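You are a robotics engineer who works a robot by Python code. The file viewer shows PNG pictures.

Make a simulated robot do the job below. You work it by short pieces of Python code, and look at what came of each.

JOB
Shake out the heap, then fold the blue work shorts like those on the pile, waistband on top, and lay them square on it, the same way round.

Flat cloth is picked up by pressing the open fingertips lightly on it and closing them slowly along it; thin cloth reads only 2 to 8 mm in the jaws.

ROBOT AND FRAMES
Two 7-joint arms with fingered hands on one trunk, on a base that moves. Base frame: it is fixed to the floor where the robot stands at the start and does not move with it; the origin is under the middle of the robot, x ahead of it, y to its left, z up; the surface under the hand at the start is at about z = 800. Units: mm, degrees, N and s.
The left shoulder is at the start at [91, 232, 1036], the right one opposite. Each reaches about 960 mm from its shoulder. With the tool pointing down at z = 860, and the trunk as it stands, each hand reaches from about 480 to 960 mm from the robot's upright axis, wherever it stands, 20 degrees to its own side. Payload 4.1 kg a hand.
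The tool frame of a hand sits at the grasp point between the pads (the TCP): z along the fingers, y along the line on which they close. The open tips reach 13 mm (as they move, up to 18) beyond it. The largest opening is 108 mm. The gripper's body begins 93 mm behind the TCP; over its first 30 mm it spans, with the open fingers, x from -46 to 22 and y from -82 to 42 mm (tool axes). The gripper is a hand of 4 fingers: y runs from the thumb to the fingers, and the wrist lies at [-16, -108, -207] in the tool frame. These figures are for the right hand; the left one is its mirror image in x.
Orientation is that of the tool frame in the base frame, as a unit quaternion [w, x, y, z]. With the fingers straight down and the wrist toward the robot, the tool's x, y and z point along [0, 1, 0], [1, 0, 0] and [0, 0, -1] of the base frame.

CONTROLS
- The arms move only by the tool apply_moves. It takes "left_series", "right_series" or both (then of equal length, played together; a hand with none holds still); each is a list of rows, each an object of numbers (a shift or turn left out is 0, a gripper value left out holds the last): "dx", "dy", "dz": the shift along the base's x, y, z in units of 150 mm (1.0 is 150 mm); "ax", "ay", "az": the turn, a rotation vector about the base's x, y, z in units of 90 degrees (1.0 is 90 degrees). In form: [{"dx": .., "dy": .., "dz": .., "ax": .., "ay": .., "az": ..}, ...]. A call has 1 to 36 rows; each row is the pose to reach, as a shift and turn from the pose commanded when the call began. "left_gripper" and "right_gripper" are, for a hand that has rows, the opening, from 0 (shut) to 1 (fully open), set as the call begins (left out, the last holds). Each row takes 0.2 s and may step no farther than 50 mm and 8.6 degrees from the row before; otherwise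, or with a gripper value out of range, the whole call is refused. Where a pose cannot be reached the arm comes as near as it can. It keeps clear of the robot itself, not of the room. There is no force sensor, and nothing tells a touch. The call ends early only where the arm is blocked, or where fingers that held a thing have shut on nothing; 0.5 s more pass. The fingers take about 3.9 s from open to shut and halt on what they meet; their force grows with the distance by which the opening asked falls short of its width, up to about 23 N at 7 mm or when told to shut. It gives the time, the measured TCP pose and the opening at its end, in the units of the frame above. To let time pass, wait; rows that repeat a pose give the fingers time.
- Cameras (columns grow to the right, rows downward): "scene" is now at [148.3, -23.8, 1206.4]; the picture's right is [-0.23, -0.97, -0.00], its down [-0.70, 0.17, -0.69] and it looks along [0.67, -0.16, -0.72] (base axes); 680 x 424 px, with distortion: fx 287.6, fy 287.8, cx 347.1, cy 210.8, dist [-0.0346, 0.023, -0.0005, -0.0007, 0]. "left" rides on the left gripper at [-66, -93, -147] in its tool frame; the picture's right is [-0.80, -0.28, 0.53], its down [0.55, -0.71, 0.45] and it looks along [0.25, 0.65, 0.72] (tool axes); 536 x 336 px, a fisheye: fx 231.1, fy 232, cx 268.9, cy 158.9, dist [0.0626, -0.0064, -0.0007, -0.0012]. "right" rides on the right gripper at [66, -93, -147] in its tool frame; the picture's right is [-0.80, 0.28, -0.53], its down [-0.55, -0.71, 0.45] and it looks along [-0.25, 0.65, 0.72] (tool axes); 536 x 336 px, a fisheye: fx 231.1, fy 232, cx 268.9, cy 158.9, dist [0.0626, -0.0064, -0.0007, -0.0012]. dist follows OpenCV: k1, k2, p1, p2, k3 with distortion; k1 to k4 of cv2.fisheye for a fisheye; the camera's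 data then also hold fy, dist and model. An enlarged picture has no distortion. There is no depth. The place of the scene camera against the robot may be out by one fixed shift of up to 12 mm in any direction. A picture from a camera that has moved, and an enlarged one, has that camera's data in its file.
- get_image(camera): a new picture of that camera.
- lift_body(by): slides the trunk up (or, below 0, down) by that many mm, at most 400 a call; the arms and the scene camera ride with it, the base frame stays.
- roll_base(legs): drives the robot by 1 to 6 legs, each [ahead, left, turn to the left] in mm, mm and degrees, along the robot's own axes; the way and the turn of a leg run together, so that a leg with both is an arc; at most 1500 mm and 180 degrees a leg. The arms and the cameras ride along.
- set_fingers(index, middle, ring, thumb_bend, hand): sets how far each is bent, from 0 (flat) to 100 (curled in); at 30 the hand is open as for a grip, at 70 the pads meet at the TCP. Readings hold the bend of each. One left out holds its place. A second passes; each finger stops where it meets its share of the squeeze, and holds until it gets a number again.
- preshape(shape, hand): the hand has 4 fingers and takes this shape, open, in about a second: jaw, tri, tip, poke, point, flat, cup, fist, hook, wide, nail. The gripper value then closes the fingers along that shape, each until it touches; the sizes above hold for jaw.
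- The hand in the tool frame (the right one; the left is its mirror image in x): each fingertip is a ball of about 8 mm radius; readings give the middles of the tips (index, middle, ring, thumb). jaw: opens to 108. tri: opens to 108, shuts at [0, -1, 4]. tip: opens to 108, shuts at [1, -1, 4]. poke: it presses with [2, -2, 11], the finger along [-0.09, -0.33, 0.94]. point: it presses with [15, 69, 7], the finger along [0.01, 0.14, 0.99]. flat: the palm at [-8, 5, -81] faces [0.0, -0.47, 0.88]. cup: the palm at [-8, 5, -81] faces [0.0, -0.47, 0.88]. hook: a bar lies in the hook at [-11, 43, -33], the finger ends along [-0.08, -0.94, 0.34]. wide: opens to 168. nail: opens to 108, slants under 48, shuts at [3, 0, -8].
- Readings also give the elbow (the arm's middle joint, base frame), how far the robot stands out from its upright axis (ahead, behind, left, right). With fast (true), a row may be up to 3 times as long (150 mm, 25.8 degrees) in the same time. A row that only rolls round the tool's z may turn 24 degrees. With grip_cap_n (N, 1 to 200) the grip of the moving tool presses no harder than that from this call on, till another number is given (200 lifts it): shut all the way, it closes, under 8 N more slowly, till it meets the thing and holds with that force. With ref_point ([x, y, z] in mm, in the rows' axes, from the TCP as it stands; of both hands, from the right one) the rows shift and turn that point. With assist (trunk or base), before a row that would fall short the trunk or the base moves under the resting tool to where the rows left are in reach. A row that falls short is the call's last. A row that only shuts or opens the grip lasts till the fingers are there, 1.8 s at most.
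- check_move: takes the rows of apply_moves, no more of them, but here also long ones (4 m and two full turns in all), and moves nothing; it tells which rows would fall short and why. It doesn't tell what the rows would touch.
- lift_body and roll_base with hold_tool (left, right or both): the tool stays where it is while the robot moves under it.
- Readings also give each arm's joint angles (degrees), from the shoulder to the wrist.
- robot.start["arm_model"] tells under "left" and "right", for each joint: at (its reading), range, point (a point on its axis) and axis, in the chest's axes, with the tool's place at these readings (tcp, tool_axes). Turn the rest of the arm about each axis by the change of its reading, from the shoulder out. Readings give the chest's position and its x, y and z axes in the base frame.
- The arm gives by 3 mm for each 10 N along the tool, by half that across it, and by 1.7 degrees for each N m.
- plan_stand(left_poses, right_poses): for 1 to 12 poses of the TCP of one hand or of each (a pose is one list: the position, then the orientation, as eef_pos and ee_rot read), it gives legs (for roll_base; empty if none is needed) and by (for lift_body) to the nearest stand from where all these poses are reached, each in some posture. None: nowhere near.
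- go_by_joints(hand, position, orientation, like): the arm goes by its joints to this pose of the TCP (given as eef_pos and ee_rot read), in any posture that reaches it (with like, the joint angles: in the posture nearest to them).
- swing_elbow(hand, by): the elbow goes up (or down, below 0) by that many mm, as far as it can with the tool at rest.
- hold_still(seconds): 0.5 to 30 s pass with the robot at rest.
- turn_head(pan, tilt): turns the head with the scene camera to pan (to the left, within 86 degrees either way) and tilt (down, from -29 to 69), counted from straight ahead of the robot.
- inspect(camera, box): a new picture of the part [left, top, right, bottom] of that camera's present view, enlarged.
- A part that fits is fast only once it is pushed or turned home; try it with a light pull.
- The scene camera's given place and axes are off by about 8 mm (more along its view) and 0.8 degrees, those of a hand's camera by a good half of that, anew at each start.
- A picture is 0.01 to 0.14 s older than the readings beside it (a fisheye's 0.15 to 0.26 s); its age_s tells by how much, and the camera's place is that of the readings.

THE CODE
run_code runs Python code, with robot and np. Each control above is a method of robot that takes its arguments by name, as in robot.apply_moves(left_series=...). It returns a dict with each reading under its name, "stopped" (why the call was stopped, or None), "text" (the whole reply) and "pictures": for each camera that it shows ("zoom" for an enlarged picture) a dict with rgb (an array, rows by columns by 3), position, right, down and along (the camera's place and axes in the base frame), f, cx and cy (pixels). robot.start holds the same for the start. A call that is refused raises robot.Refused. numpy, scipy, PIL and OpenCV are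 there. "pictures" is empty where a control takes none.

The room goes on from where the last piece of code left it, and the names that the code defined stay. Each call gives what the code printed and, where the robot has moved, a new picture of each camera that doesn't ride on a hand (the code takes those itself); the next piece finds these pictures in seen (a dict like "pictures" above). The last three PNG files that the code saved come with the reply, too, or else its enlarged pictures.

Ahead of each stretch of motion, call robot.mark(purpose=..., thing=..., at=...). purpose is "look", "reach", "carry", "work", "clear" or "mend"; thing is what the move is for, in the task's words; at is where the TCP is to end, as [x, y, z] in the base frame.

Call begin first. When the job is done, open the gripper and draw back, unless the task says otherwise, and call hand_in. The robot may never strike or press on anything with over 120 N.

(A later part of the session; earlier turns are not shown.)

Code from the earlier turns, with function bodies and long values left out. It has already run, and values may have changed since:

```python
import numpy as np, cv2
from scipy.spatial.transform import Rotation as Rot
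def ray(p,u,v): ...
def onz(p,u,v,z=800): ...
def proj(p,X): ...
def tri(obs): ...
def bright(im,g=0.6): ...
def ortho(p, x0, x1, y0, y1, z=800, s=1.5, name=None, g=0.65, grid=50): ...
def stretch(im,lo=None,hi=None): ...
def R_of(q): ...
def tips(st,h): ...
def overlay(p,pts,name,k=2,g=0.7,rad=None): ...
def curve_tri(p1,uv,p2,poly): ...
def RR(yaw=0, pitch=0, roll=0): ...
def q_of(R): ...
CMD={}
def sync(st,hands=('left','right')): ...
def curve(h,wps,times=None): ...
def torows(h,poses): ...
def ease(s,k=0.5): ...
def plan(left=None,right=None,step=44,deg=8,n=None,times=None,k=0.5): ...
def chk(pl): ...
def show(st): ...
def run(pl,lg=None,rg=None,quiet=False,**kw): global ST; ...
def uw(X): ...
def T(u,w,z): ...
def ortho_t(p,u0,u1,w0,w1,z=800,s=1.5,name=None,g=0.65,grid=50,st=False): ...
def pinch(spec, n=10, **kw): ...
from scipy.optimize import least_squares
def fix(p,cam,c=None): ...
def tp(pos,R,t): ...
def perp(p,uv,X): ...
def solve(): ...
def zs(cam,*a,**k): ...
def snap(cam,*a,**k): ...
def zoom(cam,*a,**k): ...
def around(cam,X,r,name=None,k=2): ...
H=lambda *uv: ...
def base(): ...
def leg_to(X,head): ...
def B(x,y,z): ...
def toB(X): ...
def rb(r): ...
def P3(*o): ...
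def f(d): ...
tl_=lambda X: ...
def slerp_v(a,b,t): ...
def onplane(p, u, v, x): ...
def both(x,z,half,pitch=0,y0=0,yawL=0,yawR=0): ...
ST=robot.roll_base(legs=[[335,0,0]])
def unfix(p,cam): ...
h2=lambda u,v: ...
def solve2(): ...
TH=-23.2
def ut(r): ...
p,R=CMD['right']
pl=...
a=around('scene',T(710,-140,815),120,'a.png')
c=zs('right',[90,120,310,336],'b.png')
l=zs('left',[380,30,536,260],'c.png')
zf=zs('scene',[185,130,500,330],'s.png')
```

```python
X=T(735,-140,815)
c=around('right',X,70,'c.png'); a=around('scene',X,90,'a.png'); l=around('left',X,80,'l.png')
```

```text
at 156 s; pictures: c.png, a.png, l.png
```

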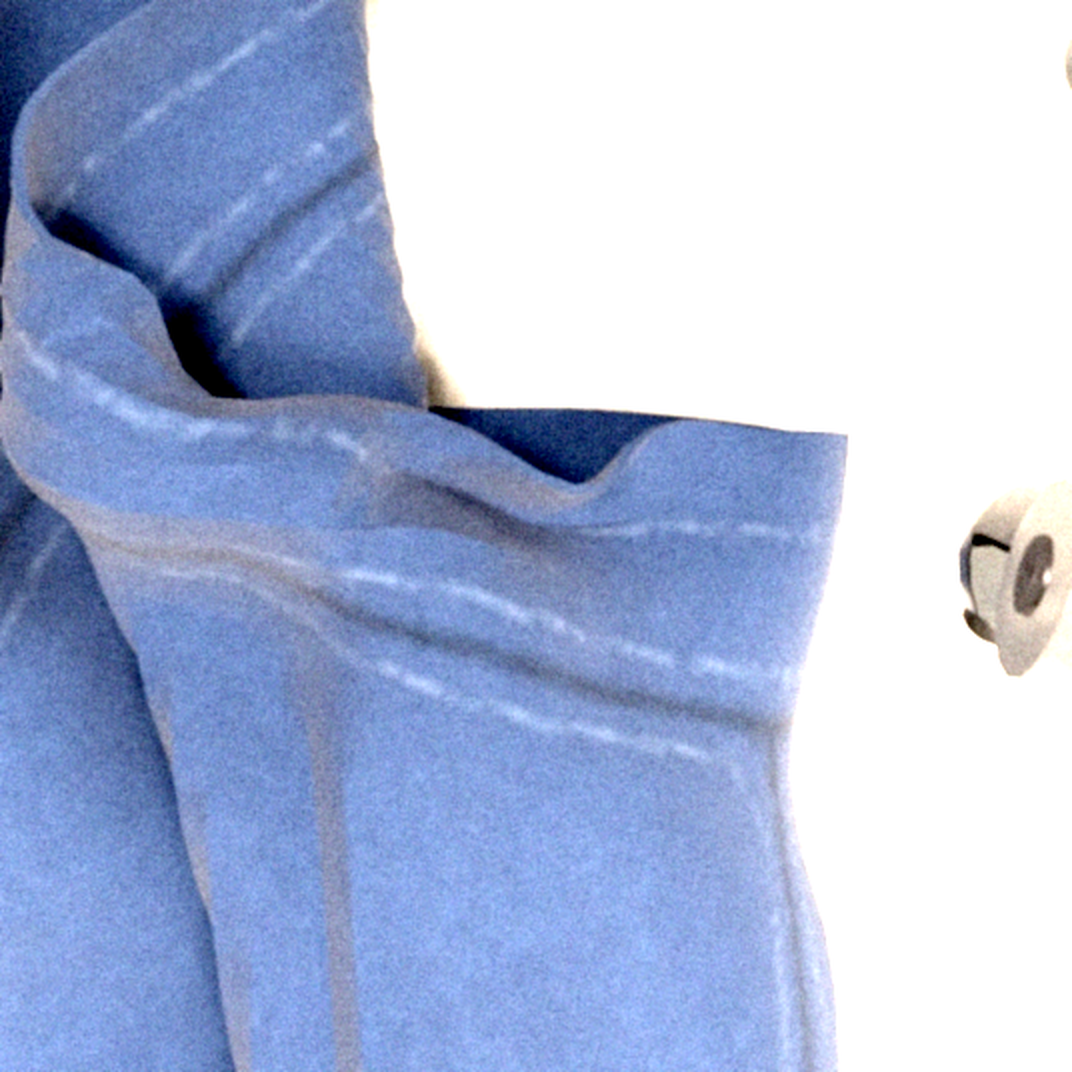

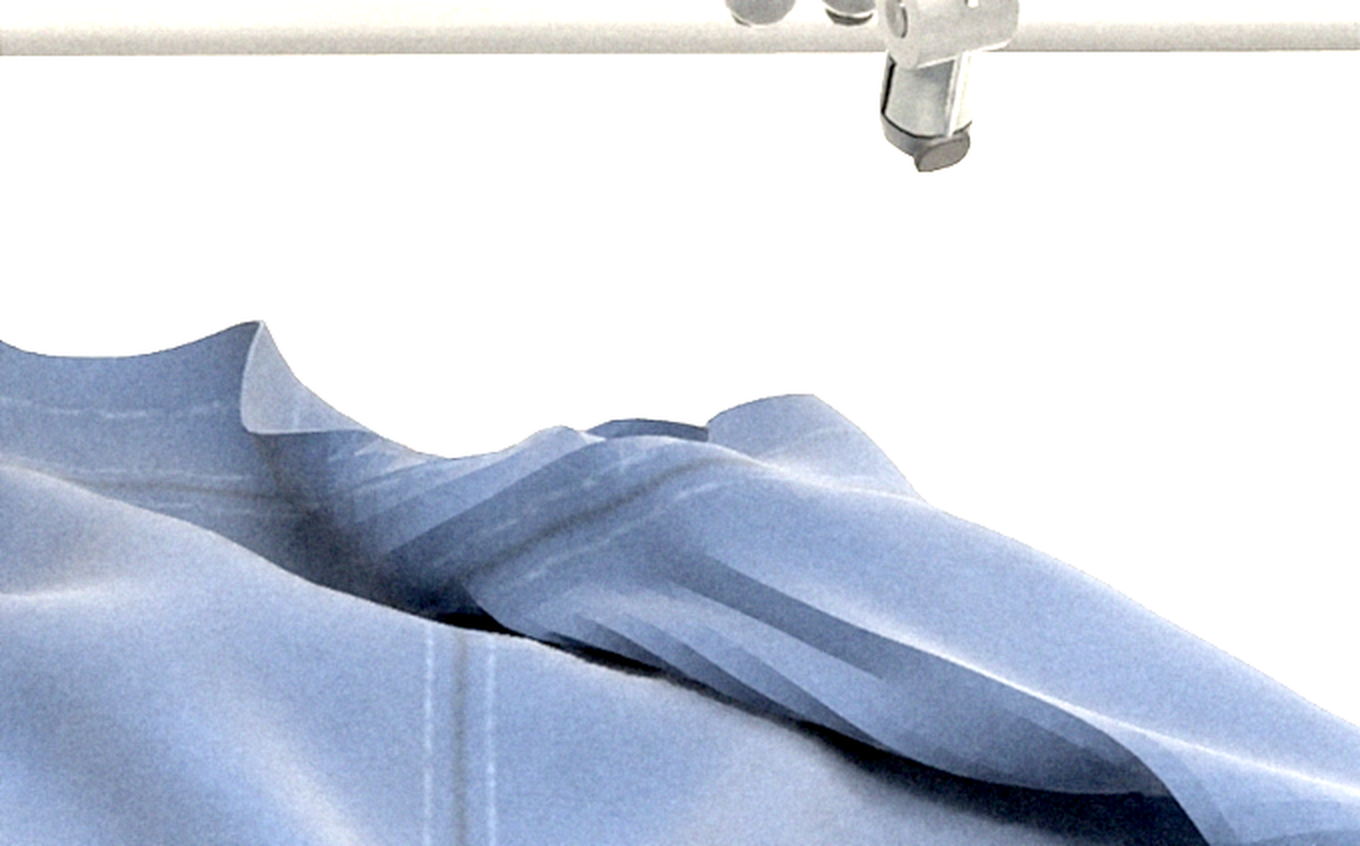

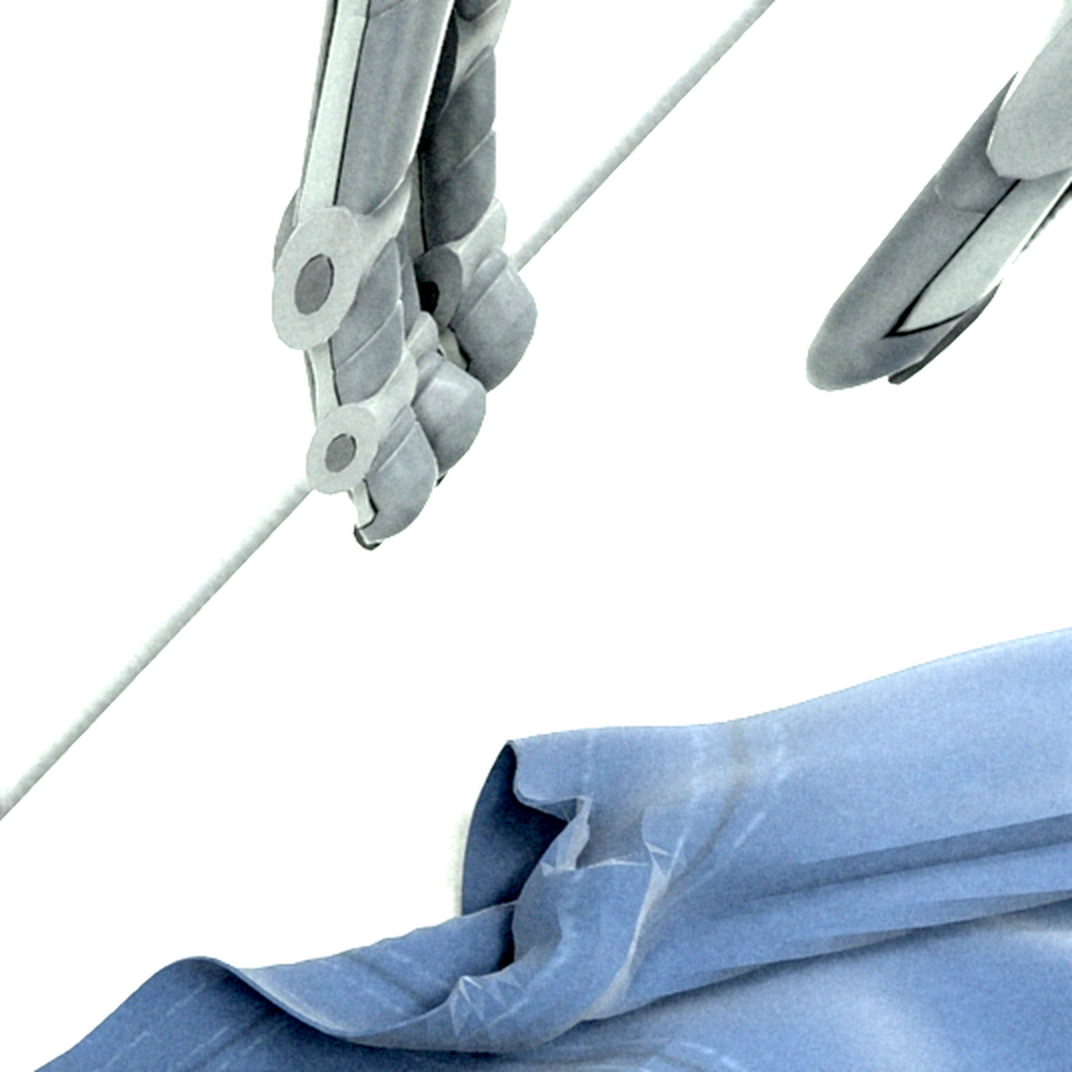

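```python
print('corner',ut(tri([(c,*H(847,435)),(a,*H(812,396)),(l,*H(511,743))])))
print('junction',ut(tri([(c,*H(785,722)),(l,*H(738,722))])))
back_c=np.array([(847,435),(760,428),(680,418),(600,410),(520,407),(430,408),(380,410)])/2
for uv in [(497,762),(480,795),(467,840),(462,880),(462,912)]:
    print('back',uv,ut(curve_tri(l,H(*uv),c,back_c)))
front_c=np.array([(847,435),(760,428),(680,420),(640,437),(615,470),(580,487),(530,468),(480,435),(430,410),(340,395),(220,398),(180,360),(150,285),(50,230),(15,170)])/2
for uv in [(516,790),(550,812),(582,800),(582,850),(545,865),(520,900),(512,960),(470,977)]:
    print('front',uv,ut(curve_tri(l,H(*uv),c,front_c)))
side_c=np.array([(847,435),(830,540),(800,680),(790,800),(820,920),(838,1060)])/2
for uv in [(590,728),(700,724),(800,705),(900,673),(1000,645)]:
    print('side',uv,ut(curve_tri(l,H(*uv),c,side_c)))
print(ST['text'])
```

```text
corner ([750.4, -162.0, 820.3], [2.3, 1.7, 0.8])
junction ([714.0, -180.4, 818.0], [0.9, 0.9])
back (497, 762) ([753.9, -166.0, 808.5], [0.0, 0.0])
back (480, 795) ([753.7, -162.8, 799.4], [0.1, 0.1])
back (467, 840) ([746.7, -150.2, 795.4], [0.1, 0.1])
back (462, 880) ([737.3, -135.6, 796.9], [0.1, 0.1])
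back (462, 912) ([729.2, -124.6, 798.4], [0.1, 0.1])
front (516, 790) ([738.0, -145.8, 821.4], [0.0, 0.0])
front (550, 812) ([726.2, -139.9, 823.4], [0.0, 0.0])
front (582, 800) ([720.7, -137.7, 831.0], [0.0, 0.0])
front (582, 850) ([707.3, -108.9, 848.7], [0.0, 0.0])
front (545, 865) ([713.7, -115.3, 834.9], [0.0, 0.0])
front (520, 900) ([713.3, -111.2, 827.1], [0.0, 0.0])
front (512, 960) ([702.1, -89.6, 836.2], [0.0, 0.0])
front (470, 977) ([711.7, -101.9, 805.8], [0.0, 0.0])
side (590, 728) ([737.8, -170.7, 819.3], [0.2, 0.2])
side (700, 724) ([719.5, -180.0, 816.4], [0.2, 0.2])
side (800, 705) ([706.8, -189.2, 816.2], [0.1, 0.1])
side (900, 673) ([698.0, -200.5, 816.3], [0.1, 0.1])
side (1000, 645) ([689.2, -209.6, 816.3], [0.0, 0.0])
time_s: 155.8
left_eef_pos: [726.0, -241.2, 832.0]
left_ee_rot: [-0.062, 0.886, 0.459, -0.032]
left_opening: 0.0
left_shape: jaw
left_bend: [69.0, 71.0, 71.0, 70.0]
left_fingertips: [[-10.9, 3.0, 5.1], [10.4, 2.0, 4.9], [27.4, 0.8, 0.3], [-0.6, -6.7, 2.1]]
left_joint angles: [85.4, 29.6, -76.9, 49.2, 78.1, -60.1, 30.2]
left_elbow: [423.0, 63.0, 1062.0]
right_eef_pos: [633.1, -450.7, 890.3]
right_ee_rot: [-0.034, 0.783, 0.621, -0.027]
right_opening: 48.1
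right_shape: jaw
right_bend: [52.0, 52.0, 52.0, 53.0]
right_fingertips: [[8.1, 32.1, 4.2], [-10.8, 31.9, 4.3], [-27.9, 31.5, 0.2], [-2.7, -32.0, 3.1]]
right_joint angles: [88.9, 25.5, -71.4, 47.7, 74.0, -63.5, 31.0]
right_elbow: [193.0, -433.0, 1081.0]
right joints allow a turn about the tool's z of: [40.0, -20.0]
trunk travel left (down, up): [-556.0, 384.0]
robot x, y, heading: [-128.7, 4.5, -25.1]
stands out: [960.0, 290.0, 360.0, 330.0]
chest position: [-121.5, -0.7, 1050.1]
chest axes: [[0.9047, -0.4261, -0.006], [0.4261, 0.9047, -0.0002], [0.0056, -0.0024, 1.0]]
head pan, tilt: [0.1, 41.9]
at 156 s; pictures: none, as the robot has not moved
```

```python
AM=robot.start['arm_model']
import json
print(json.dumps(AM)[:3000])
print([k for k in ST.keys()])
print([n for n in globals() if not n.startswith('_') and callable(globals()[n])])
```

```text
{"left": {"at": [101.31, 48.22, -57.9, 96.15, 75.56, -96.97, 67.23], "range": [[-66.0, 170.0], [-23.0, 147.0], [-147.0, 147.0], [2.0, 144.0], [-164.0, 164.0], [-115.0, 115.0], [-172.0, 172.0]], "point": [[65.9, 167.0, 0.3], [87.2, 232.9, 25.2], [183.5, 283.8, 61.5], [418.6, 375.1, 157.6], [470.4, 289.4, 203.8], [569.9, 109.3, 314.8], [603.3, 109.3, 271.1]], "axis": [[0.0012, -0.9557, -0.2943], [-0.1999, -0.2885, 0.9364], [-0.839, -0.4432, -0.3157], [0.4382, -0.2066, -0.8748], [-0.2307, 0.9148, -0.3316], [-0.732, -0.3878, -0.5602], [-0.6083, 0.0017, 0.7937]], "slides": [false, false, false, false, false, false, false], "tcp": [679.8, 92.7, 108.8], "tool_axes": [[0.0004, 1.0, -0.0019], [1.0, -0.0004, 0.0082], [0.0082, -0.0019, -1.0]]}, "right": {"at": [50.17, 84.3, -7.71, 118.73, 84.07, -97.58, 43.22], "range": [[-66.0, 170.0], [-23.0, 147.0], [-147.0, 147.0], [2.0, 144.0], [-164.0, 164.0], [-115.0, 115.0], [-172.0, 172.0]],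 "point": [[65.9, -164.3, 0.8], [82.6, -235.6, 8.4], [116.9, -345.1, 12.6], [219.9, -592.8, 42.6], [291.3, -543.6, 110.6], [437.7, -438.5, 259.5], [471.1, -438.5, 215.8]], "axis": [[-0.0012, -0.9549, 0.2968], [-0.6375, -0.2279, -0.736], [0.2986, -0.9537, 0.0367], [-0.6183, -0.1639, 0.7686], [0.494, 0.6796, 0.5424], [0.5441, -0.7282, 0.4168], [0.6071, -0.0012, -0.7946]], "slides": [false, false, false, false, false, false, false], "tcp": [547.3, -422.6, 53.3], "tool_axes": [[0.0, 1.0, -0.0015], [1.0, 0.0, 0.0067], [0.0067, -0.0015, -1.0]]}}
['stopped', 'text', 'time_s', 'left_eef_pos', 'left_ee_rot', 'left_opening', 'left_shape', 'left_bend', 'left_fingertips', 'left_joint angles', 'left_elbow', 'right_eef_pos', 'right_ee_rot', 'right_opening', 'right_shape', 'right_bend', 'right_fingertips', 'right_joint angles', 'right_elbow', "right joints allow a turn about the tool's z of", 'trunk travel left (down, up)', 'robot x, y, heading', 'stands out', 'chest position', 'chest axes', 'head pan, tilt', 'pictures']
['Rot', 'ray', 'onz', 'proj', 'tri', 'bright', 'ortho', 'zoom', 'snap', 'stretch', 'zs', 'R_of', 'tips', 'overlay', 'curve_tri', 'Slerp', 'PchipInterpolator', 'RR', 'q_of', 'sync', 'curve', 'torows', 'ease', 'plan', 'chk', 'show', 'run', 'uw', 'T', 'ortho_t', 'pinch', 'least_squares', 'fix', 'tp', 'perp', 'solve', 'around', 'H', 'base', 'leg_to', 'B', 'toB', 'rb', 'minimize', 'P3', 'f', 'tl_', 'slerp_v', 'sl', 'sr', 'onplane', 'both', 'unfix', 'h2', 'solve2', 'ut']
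at 156 s; pictures: none, as the robot has not moved
```

```python
def fk(h,q):
    m=AM[h];Rm=np.eye(3);t=np.zeros(3);pts=[]
    for a0,a1,p,ax in zip(m['at'],q,m['point'],m['axis']):
        p=np.array(p);ax=np.array(ax)/np.linalg.norm(ax)
        pts.append(Rm@p+t)
        r=Rot.from_rotvec(ax*np.radians(a1-a0)).as_matrix()
        t=Rm@(p-r@p)+t;Rm=Rm@r
    A=np.array(m['tool_axes']).T
    return Rm@np.array(m['tcp'])+t,Rot.from_matrix(Rm@A),pts
C=np.array(ST['chest position']);CA=np.array(ST['chest axes']).T
for h in ('left','right'):
    p,R,_=fk(h,ST[h+'_joint angles']);print(h,(C+CA@p).round(1),ST[h+'_eef_pos'],np.degrees((Rot.from_matrix(CA)*R*R_of(ST[h+'_ee_rot']).inv()).magnitude()))
def ik(h,P,R,bu,bw,bh,cz=1050,q0=None):
    # P in base frame; stand at table coords (bu,bw), heading bh (relative to TH)
    Rb=Rot.from_euler('z',TH+bh,degrees=True);Cc=T(bu,bw,cz)+Rb.apply([8,0,0])
    p=Rb.inv().apply(P-Cc);Rt=Rb.inv()*R
    rg=np.array(AM[h]['range']);q0=np.array(ST[h+'_joint angles'] if q0 is None else q0,float)
    def f(q):
        a,b,_=fk(h,q)
        return np.r_[a-p,np.degrees((b*Rt.inv()).as_rotvec())*3,0.02*(q-q0)]
    s=least_squares(f,np.clip(q0,rg[:,0]+4,rg[:,1]-4),bounds=(rg[:,0]+3,rg[:,1]-3))
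    e=f(s.x);return s.x.round(0),round(np.linalg.norm(e[:3]),1),round(np.linalg.norm(e[3:6])/3,1),uw(Cc+Rb.apply(fk(h,s.x)[2][3])).round(0)
for yaw in (30,60,90,117):
    print(yaw,ik('right',T(725,-150,815),RR(TH+yaw,5),-120,-47,-2))
for yaw in (60,90,117):
    pl={'right':[(T(725,-150,850),RR(TH+yaw/2,5)),(T(725,-150,815),RR(TH+yaw,5))]};chk(pl)
```

```text
left [ 723.7 -238.8  836. ] [726.0, -241.2, 832.0] 0.2435930401361253
right [ 630.6 -448.1  894.3] [633.1, -450.7, 890.3] 0.3357484069129763
30 (array([ 76.,  35., -70.,  69.,  68., -47.,  23.]), np.float64(0.0), np.float64(0.0), array([ 329., -402., 1017.]))
60 (array([ 77.,  26., -52.,  46.,  94., -61., -36.]), np.float64(0.0), np.float64(0.0), array([ 342., -348., 1013.]))
90 (array([ 83.,  16., -35.,  21.,  91., -78., -77.]), np.float64(16.9), np.float64(7.6), array([ 350., -278., 1040.]))
117 (array([ 84.,  15., -36.,  21.,  91., -87., -98.]), np.float64(36.5), np.float64(16.5), array([ 351., -271., 1046.]))
2 rows: every row is in reach
right fingertips at the last pose, as now bent (base frame): [[628.0, -398.0, 814.0], [639.0, -412.0, 814.0], [649.0, -427.0, 818.0], [583.0, -445.0, 809.0]]
2 rows: right hand would fall short: row 2 (row 2: the arm is stretched; short by 15.0 mm and 20.0 degrees; no clear posture reaches the last pose from here; it does with the base 100.0 mm ahead and 0.0 to the left; it does with the tool turned by [-12.0, -27.0, -3.0] degrees about the base axes; with assist the robot looks for a place from which the rows are in reach)
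right fingertips at the last pose, as now bent (base frame): [[612.0, -391.0, 814.0], [629.0, -398.0, 814.0], [645.0, -405.0, 818.0], [597.0, -454.0, 809.0]]
2 rows: right hand would fall short: row 2 (row 2: the arm is stretched; short by 28.0 mm and 47.0 degrees; no clear posture reaches the last pose from here; it does with the base 200.0 mm ahead and 0.0 to the left; with assist the robot looks for a place from which the rows are in reach)
right fingertips at the last pose, as now bent (base frame): [[597.0, -392.0, 814.0], [615.0, -391.0, 814.0], [633.0, -390.0, 818.0], [612.0, -455.0, 809.0]]
at 156 s; pictures: scene
```

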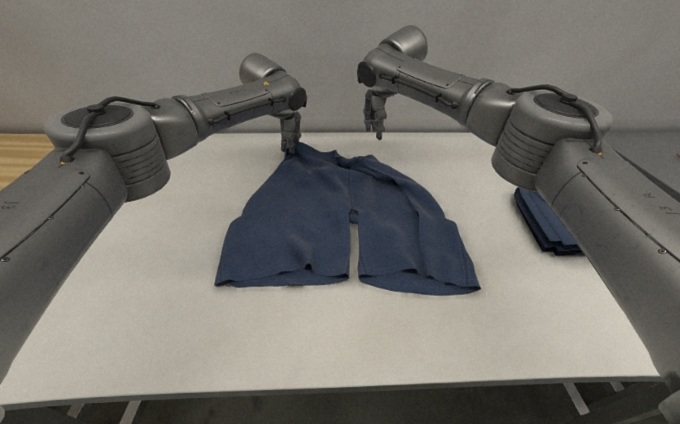

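```python
def segd(a,b,c,d):
    s=np.linspace(0,1,12)[:,None];A=a+(b-a)*s;Bq=c+(d-c)*s
    return np.min(np.linalg.norm(A[:,None]-Bq[None],axis=2))
def armpts(h,q,bu,bw,bh,cz=1050):
    Rb=Rot.from_euler('z',TH+bh,degrees=True);Cc=T(bu,bw,cz)+Rb.apply([8,0,0])
    p,R,pts=fk(h,q);return [Cc+Rb.apply(x) for x in (pts[1],pts[3],pts[5],pts[6],p)]
def gap(ql,qr,*s):
    A=armpts('left',ql,*s);Bq=armpts('right',qr,*s)
    return round(min(segd(A[i],A[i+1],Bq[j],Bq[j+1]) for i in range(4) for j in range(4)))
def trial(s,pairs):
    print('stand',s)
    ql=qr=None
    for L,Rr in pairs:
        l_=ik('left',T(*L[:3]),RR(TH+L[3],L[4]),*s,q0=ql);r_=ik('right',T(*Rr[:3]),RR(TH+Rr[3],Rr[4]),*s,q0=qr)
        ql,qr=l_[0],r_[0]
        print('  L',ql,l_[1],l_[2],' R',qr,r_[1],r_[2],'gap',gap(ql,qr,*s))
for yl in (90,-90):
  for s in [(-20,-100,0),(-20,-250,25),(-20,-350,40)]:
    trial(s,[((762,64,832,-12,-8),(725,-150,815,110,5)),((762,64,832,-12,-8),(745,-275,830,90,5)),
      ((370,-290,815,yl,0),(745,-275,830,90,5)),((370,-90,990,yl,0),(745,-100,950,90,5)),((370,150,830,yl,0),(745,70,830,90,5))])
```

```text
stand (-20, -100, 0)
  L [ 80.  47. -77.  85.  69. -63.  48.] 0.0 0.0  R [ 77.  22. -44.  43. 104. -91. -76.] 0.0 0.0 gap 220
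  L [ 80.  47. -77.  85.  69. -63.  48.] 0.0 0.0  R [ 70.  37. -41.  57. 103. -84. -62.] 0.0 0.0 gap 336
  L [ 151.  -20. -116.   80.  161.  -76.  169.] 0.1 0.1  R [ 70.  37. -41.  57. 103. -84. -62.] 0.0 0.0 gap 39
  L [ 167.   12. -123.  117.  160.  -70.  157.] 0.0 0.0  R [ 84.  25. -43.  54. 101. -83. -46.] 0.0 0.0 gap 202
  L [ 139.   32. -144.  141.  119.  -54.  169.] 16.9 12.3  R [ 89.  -2. -40.  21.  91. -70. -59.] 4.4 1.9 gap 213
stand (-20, -250, 25)
  L [ 91.   7. -71.  27.  87. -60.   0.] 0.1 0.0  R [ 61.  50. -43.  77. 106. -76. -53.] 0.0 0.0 gap 221
  L [ 91.   7. -71.  27.  87. -60.  -0.] 0.0 0.0  R [ 51.  67. -38.  90. 106. -67. -40.] 0.0 0.0 gap 341
  L [ 164.  -20. -107.   94.  154.  -63.  159.] 0.0 0.0  R [ 51.  67. -38.  90. 106. -67. -40.] 0.0 0.0 gap 119
  L [ 167.   13. -122.  119.  145.  -62.  146.] 0.0 0.0  R [ 73.  51. -44.  80.  99. -72. -24.] 0.0 0.0 gap 286
  L [ 118.   47. -125.  136.   82.  -79.  169.] 0.1 0.0  R [ 77.  26. -52.  53.  91. -62. -31.] 0.0 0.0 gap 367
stand (-20, -350, 40)
  L [ 93.  -4. -74.  21.  90. -46.  -8.] 34.7 13.4  R [ 54.  62. -41.  84. 107. -69. -46.] 0.0 0.0 gap 202
  L [ 93.  -4. -74.  21.  90. -46.  -8.] 34.7 13.4  R [ 41.  82. -38.  98. 109. -54. -32.] 0.0 0.0 gap 331
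  L [ 167.  -19. -106.  101.  145.  -55.  155.] 0.0 0.0  R [ 41.  82. -38.  98. 109. -54. -32.] 0.0 0.0 gap 136
  L [ 166.   10. -125.  116.  138.  -55.  135.] 0.0 0.0  R [ 68.  64. -45.  86.  98. -66. -16.] 0.0 0.0 gap 315
  L [ 132.   25. -144.  118.   87.  -48.  153.] 0.0 0.0  R [ 73.  37. -53.  56.  90. -58. -24.] 0.0 0.0 gap 381
stand (-20, -100, 0)
  L [ 80.  47. -77.  85.  69. -63.  48.] 0.0 0.0  R [ 77.  22. -44.  43. 104. -91. -76.] 0.0 0.0 gap 220
  L [ 80.  47. -77.  85.  69. -63.  48.] 0.0 0.0  R [ 70.  37. -41.  57. 103. -84. -62.] 0.0 0.0 gap 336
  L [ 82.  23. -80. 124.  61. -54.  34.] 0.0 0.0  R [ 70.  37. -41.  57. 103. -84. -62.] 0.0 0.0 gap 221
  L [  60.   20.  -15.  141.   94. -112.   23.] 1.4 0.6  R [ 84.  25. -43.  54. 101. -83. -46.] 0.0 0.0 gap 277
  L [ 17.  66.  -4. 141. 106. -84. -27.] 5.9 2.8  R [ 89.  -2. -40.  21.  91. -70. -59.] 4.4 1.9 gap 373
stand (-20, -250, 25)
  L [ 91.   7. -71.  27.  87. -60.   0.] 0.1 0.0  R [ 61.  50. -43.  77. 106. -76. -53.] 0.0 0.0 gap 221
  L [ 91.   7. -71.  27.  87. -60.  -0.] 0.0 0.0  R [ 51.  67. -38.  90. 106. -67. -40.] 0.0 0.0 gap 341
  L [ 79.  17. -74. 122.  78. -57.   5.] 0.0 0.0  R [ 51.  67. -38.  90. 106. -67. -40.] 0.0 0.0 gap 296
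  L [ 81.  45. -45. 126. 115. -74. -14.] 0.0 0.0  R [ 73.  51. -44.  80.  99. -72. -24.] 0.0 0.0 gap 366
  L [ 56.  63. -45. 115. 116. -80. -55.] 0.0 0.0  R [ 77.  26. -52.  53.  91. -62. -31.] 0.0 0.0 gap 386
stand (-20, -350, 40)
  L [ 93.  -4. -74.  21.  90. -46.  -8.] 34.7 13.4  R [ 54.  62. -41.  84. 107. -69. -46.] 0.0 0.0 gap 202
  L [ 93.  -4. -74.  21.  90. -46.  -8.] 34.7 13.4  R [ 41.  82. -38.  98. 109. -54. -32.] 0.0 0.0 gap 331
  L [ 87.  17. -77. 116.  97. -52. -18.] 0.0 0.0  R [ 41.  82. -38.  98. 109. -54. -32.] 0.0 0.0 gap 325
  L [ 90.  39. -55. 109. 126. -77. -39.] 0.0 0.0  R [ 68.  64. -45.  86.  98. -66. -16.] 0.0 0.0 gap 379
  L [ 73.  46. -59.  86. 120. -89. -76.] 0.0 0.0  R [ 73.  37. -53.  56.  90. -58. -24.] 0.0 0.0 gap 384
at 156 s; pictures: none, as the robot has not moved
```

```python
s=(-25,-190,15)
trial(s,[((762,64,832,-12,-8),(760,-165,890,10,-5)),((762,64,832,-12,-8),(725,-150,815,112,5)),((762,64,832,-12,-8),(745,-285,830,90,5)),
      ((370,-290,815,-90,-3),(745,-285,830,90,5)),((370,-90,990,-90,0),(745,-100,950,90,5)),((370,165,825,-90,0),(755,85,825,90,5))])
lg_=leg_to(T(s[0],s[1],0),TH+s[2]);print(lg_)
robot.mark(purpose='reach',thing='right waist corner of the blue work shorts',at=[float(x) for x in T(725,-150,815)])
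ST=robot.roll_base(legs=[lg_],hold_tool='both');print(ST['text'])
hd=base()[1];print(uw(base()[0]),hd-TH)
print(uw(np.array(ST['left_eef_pos'])),uw(np.array(ST['right_eef_pos'])))
sync(ST)
X=T(735,-140,815)
c=around('right',X,70,'c.png'); a=around('scene',X,90,'a.png'); l=around('left',X,80,'l.png')
```

```text
stand (-25, -190, 15)
  L [ 85.  28. -76.  61.  79. -59.  26.] 0.0 0.0  R [ 79.  50. -70.  94.  61. -77.  67.] 0.0 0.0 gap 233
  L [ 85.  28. -76.  61.  79. -59.  26.] 0.0 0.0  R [ 65.  36. -37.  65. 100. -88. -62.] 0.0 0.0 gap 217
  L [ 85.  28. -76.  61.  79. -59.  26.] 0.0 0.0  R [ 54.  52. -30.  79.  99. -80. -47.] 0.0 0.0 gap 348
  L [ 84.  19. -78. 123.  73. -55.  18.] 0.0 0.0  R [ 54.  52. -30.  79.  99. -80. -47.] 0.0 0.0 gap 261
  L [ 84.  51. -49. 133. 112. -67.  -3.] 0.0 0.0  R [ 74.  38. -36.  71.  93. -81. -32.] 0.0 0.0 gap 327
  L [ 54.  78. -49. 126. 118. -67. -52.] 0.0 0.0  R [ 86.   6. -42.  21.  90. -66. -53.] 2.0 0.9 gap 388
[78.36695982333877, -153.90096938735684, 16.900000000000006]
time_s: 160.5
left_eef_pos: [725.6, -238.1, 832.1]
left_ee_rot: [-0.064, 0.885, 0.46, -0.032]
left_opening: 0.0
left_shape: jaw
left_bend: [69.0, 71.0, 71.0, 70.0]
left_fingertips: [[-10.9, 3.0, 5.1], [10.4, 2.0, 4.9], [27.4, 0.8, 0.3], [-0.6, -6.7, 2.1]]
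left_joint angles: [86.5, 29.8, -77.1, 63.4, 79.2, -59.8, 27.4]
left_elbow: [412.1, 54.0, 1063.0]
right_eef_pos: [631.7, -447.3, 890.1]
right_ee_rot: [-0.033, 0.784, 0.619, -0.024]
right_opening: 48.4
right_shape: jaw
right_bend: [52.0, 52.0, 52.0, 53.0]
right_fingertips: [[8.1, 32.1, 4.2], [-10.8, 31.9, 4.3], [-27.9, 31.5, 0.2], [-2.7, -32.0, 3.1]]
right_joint angles: [83.4, 51.8, -74.5, 95.3, 63.8, -74.4, 70.2]
right_elbow: [259.0, -647.0, 1090.0]
trunk travel left (down, up): [-550.0, 390.0]
robot x, y, heading: [-95.6, -163.7, -8.4]
stands out: [890.0, 290.0, 360.0, 500.0]
chest position: [-90.9, -165.0, 1043.1]
chest axes: [[0.9893, -0.1456, -0.0055], [0.1456, 0.9893, 0.0006], [0.0054, -0.0014, 1.0]]
head pan, tilt: [0.1, 41.9]
[ -23.4 -188.1    0. ] 14.799999999999999
[760.7  67.  832.1] [ 756.8 -162.3  890.1]
at 160 s; pictures: scene, c.png, a.png, l.png
```

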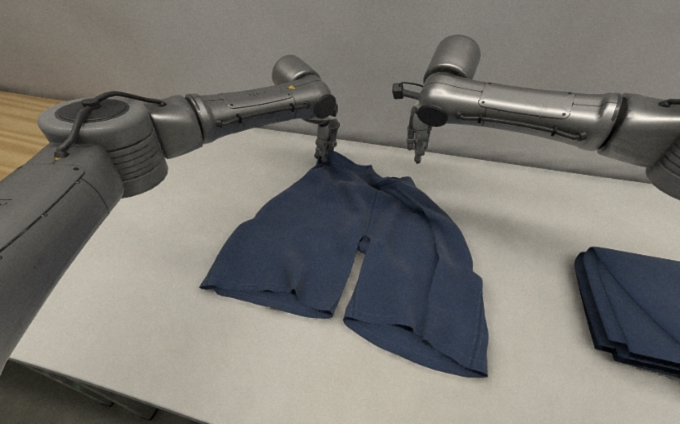

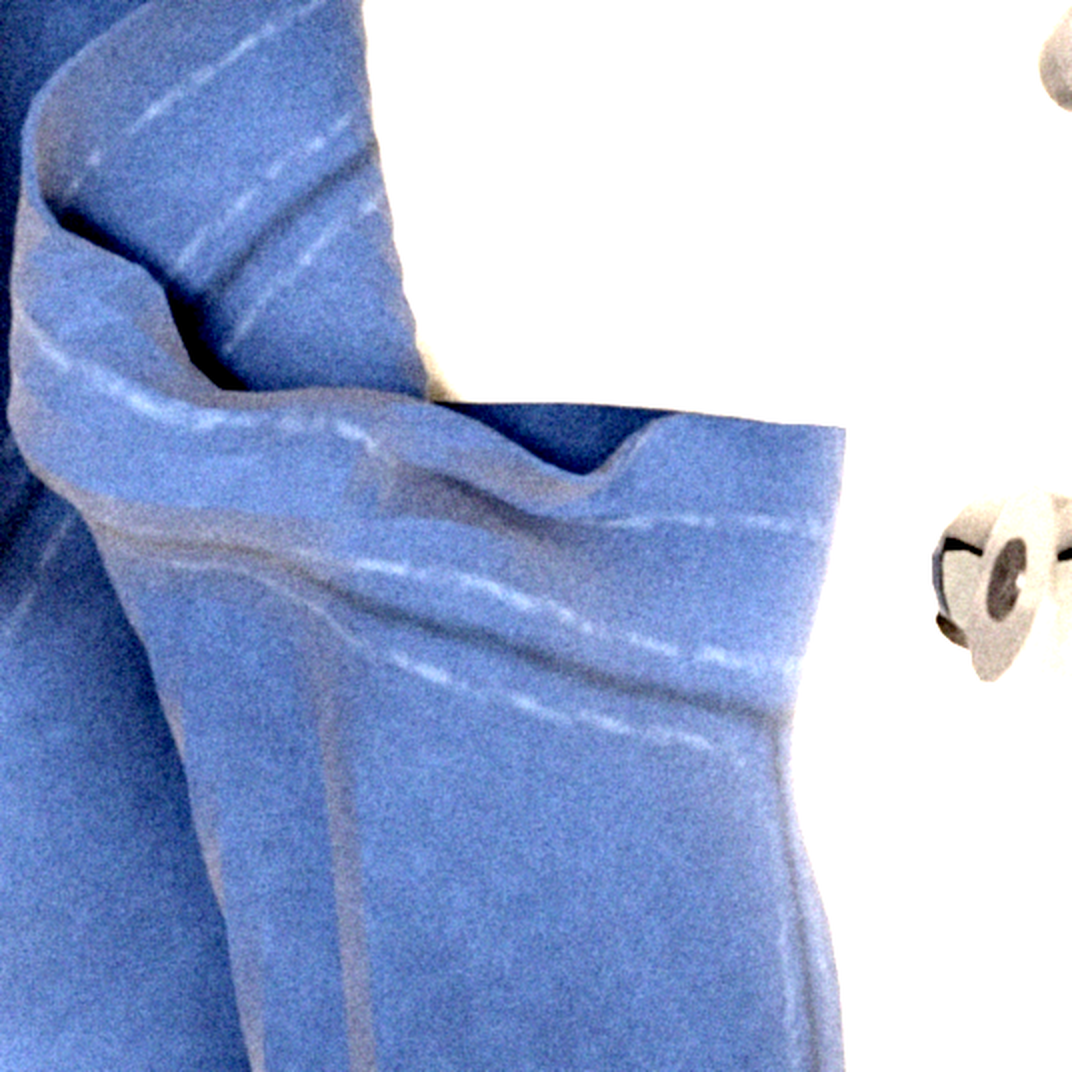

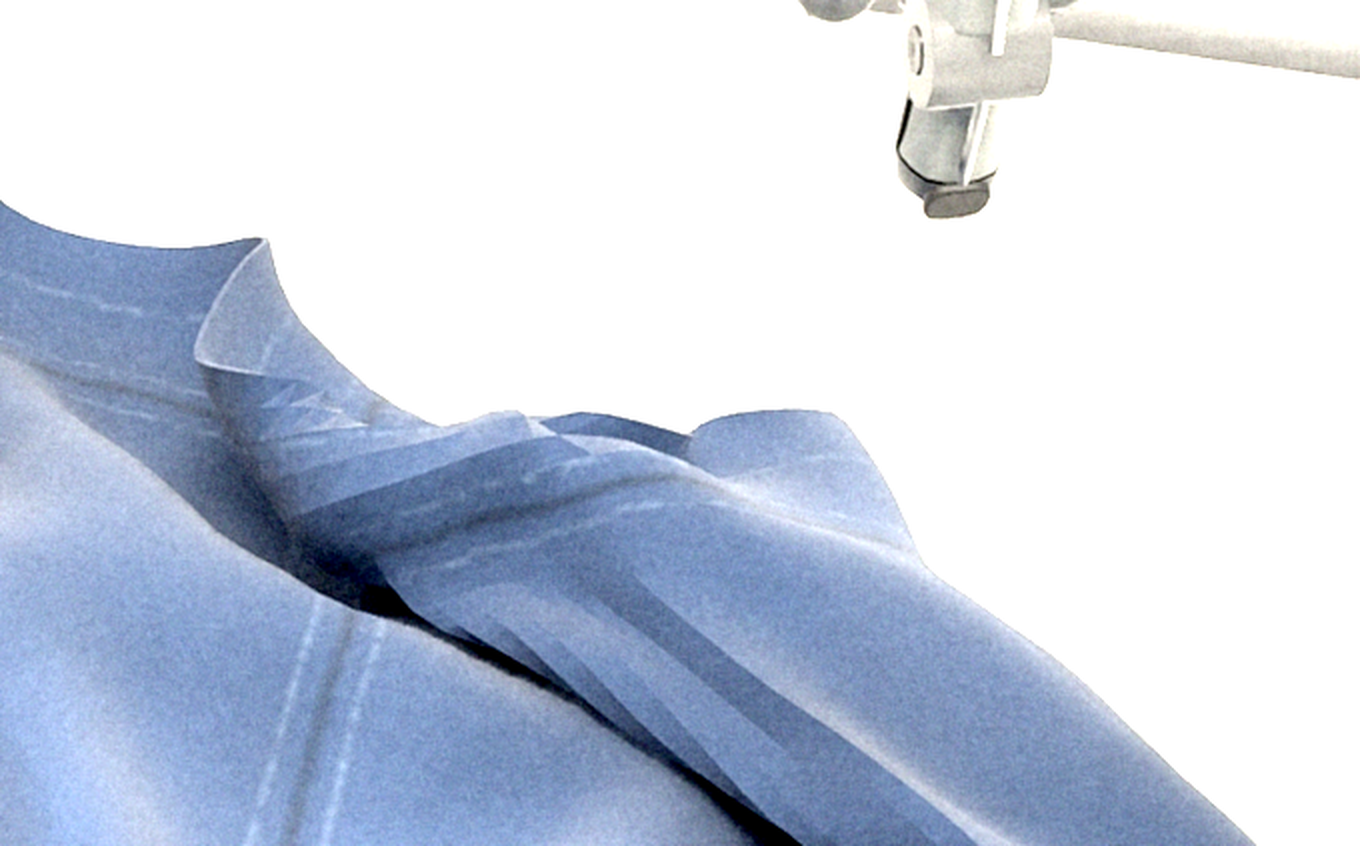

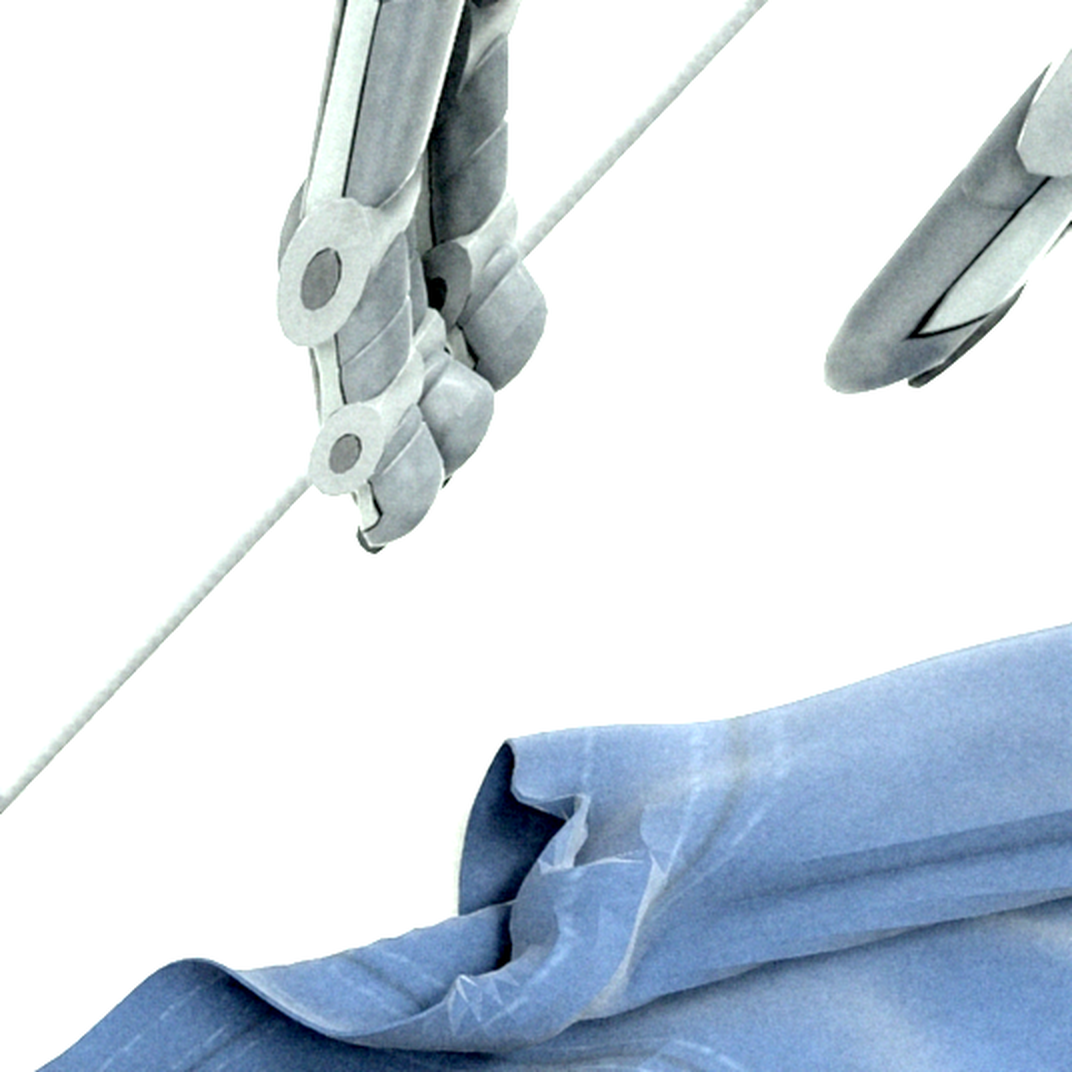

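```python
cn=tri([(c,*H(845,428)),(a,*H(833,413)),(l,*H(510,740))]);print('corner',ut(cn))
jn=tri([(c,*H(783,715)),(l,*H(738,720))]);print('junction',ut(jn))
Cn=uw(cn[0]);Jn=uw(jn[0]);up=(Cn-Jn);up[2]=0;up/=np.linalg.norm(up);lf=np.array([-up[1],up[0],0]);print(up)
G=Cn-24*up+12*lf;print(G)
Rg=RR(TH+114,4,0)
pl=plan(right=[(T(G[0],G[1],862),Rg)]);chk(pl)
robot.mark(purpose='reach',thing='right waist corner of the blue work shorts',at=[float(x) for x in T(G[0],G[1],814)])
run(pl)
c=around('right',T(G[0],G[1],825),70,'c.png'); a=around('scene',T(G[0],G[1],825),90,'a.png'); l=around('left',T(G[0],G[1],825),80,'l.png')
print([uw(t).round(0) for t in tips(ST,'right')])
```

```text
corner ([751.2, -162.6, 819.7], [1.5, 1.2, 0.4])
junction ([714.2, -179.4, 819.0], [1.3, 1.3])
[0.91053496 0.41343209 0.        ]
[ 724.38597597 -161.59595064  819.7       ]
17 rows: every row is in reach
right fingertips at the last pose, as now bent (base frame): [[595.0, -402.0, 860.0], [613.0, -401.0, 860.0], [631.0, -401.0, 864.0], [607.0, -465.0, 857.0]]
t 165.2 stopped None base [-95.6, -163.7, -8.4] chest z 1040.6
  left [725.5, -237.7, 832.8] err [-0.1  0.4  0.7] rot err 0.0 open 0.0 bend [69.0, 71.0, 71.0, 70.0] 
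     tips [[-10.9, 3.0, 5.1], [10.4, 2.0, 4.9], [27.4, 0.8, 0.3], [-0.6, -6.7, 2.1]] 
     q [86.7, 30.0, -76.9, 63.7, 79.3, -60.0, 27.5] elb [412.0, 55.1, 1063.0]
  right [603.8, -433.2, 861.7] err [ 1.7  0.7 -0.3] rot err 0.3 open 48.4 bend [52.0, 52.0, 52.0, 53.0] 
     tips [[8.1, 32.1, 4.2], [-10.8, 31.9, 4.3], [-27.9, 31.5, 0.2], [-2.7, -32.0, 3.1]] 
     q [76.9, 44.1, -54.2, 64.3, 117.6, -83.5, -64.3] elb [280.0, -620.0, 1042.0]
[array([ 705., -134.,  860.]), array([ 722., -127.,  860.]), array([ 738., -120.,  864.]), array([ 741., -188.,  856.])]
at 165 s; pictures: scene, c.png, a.png, l.png
```

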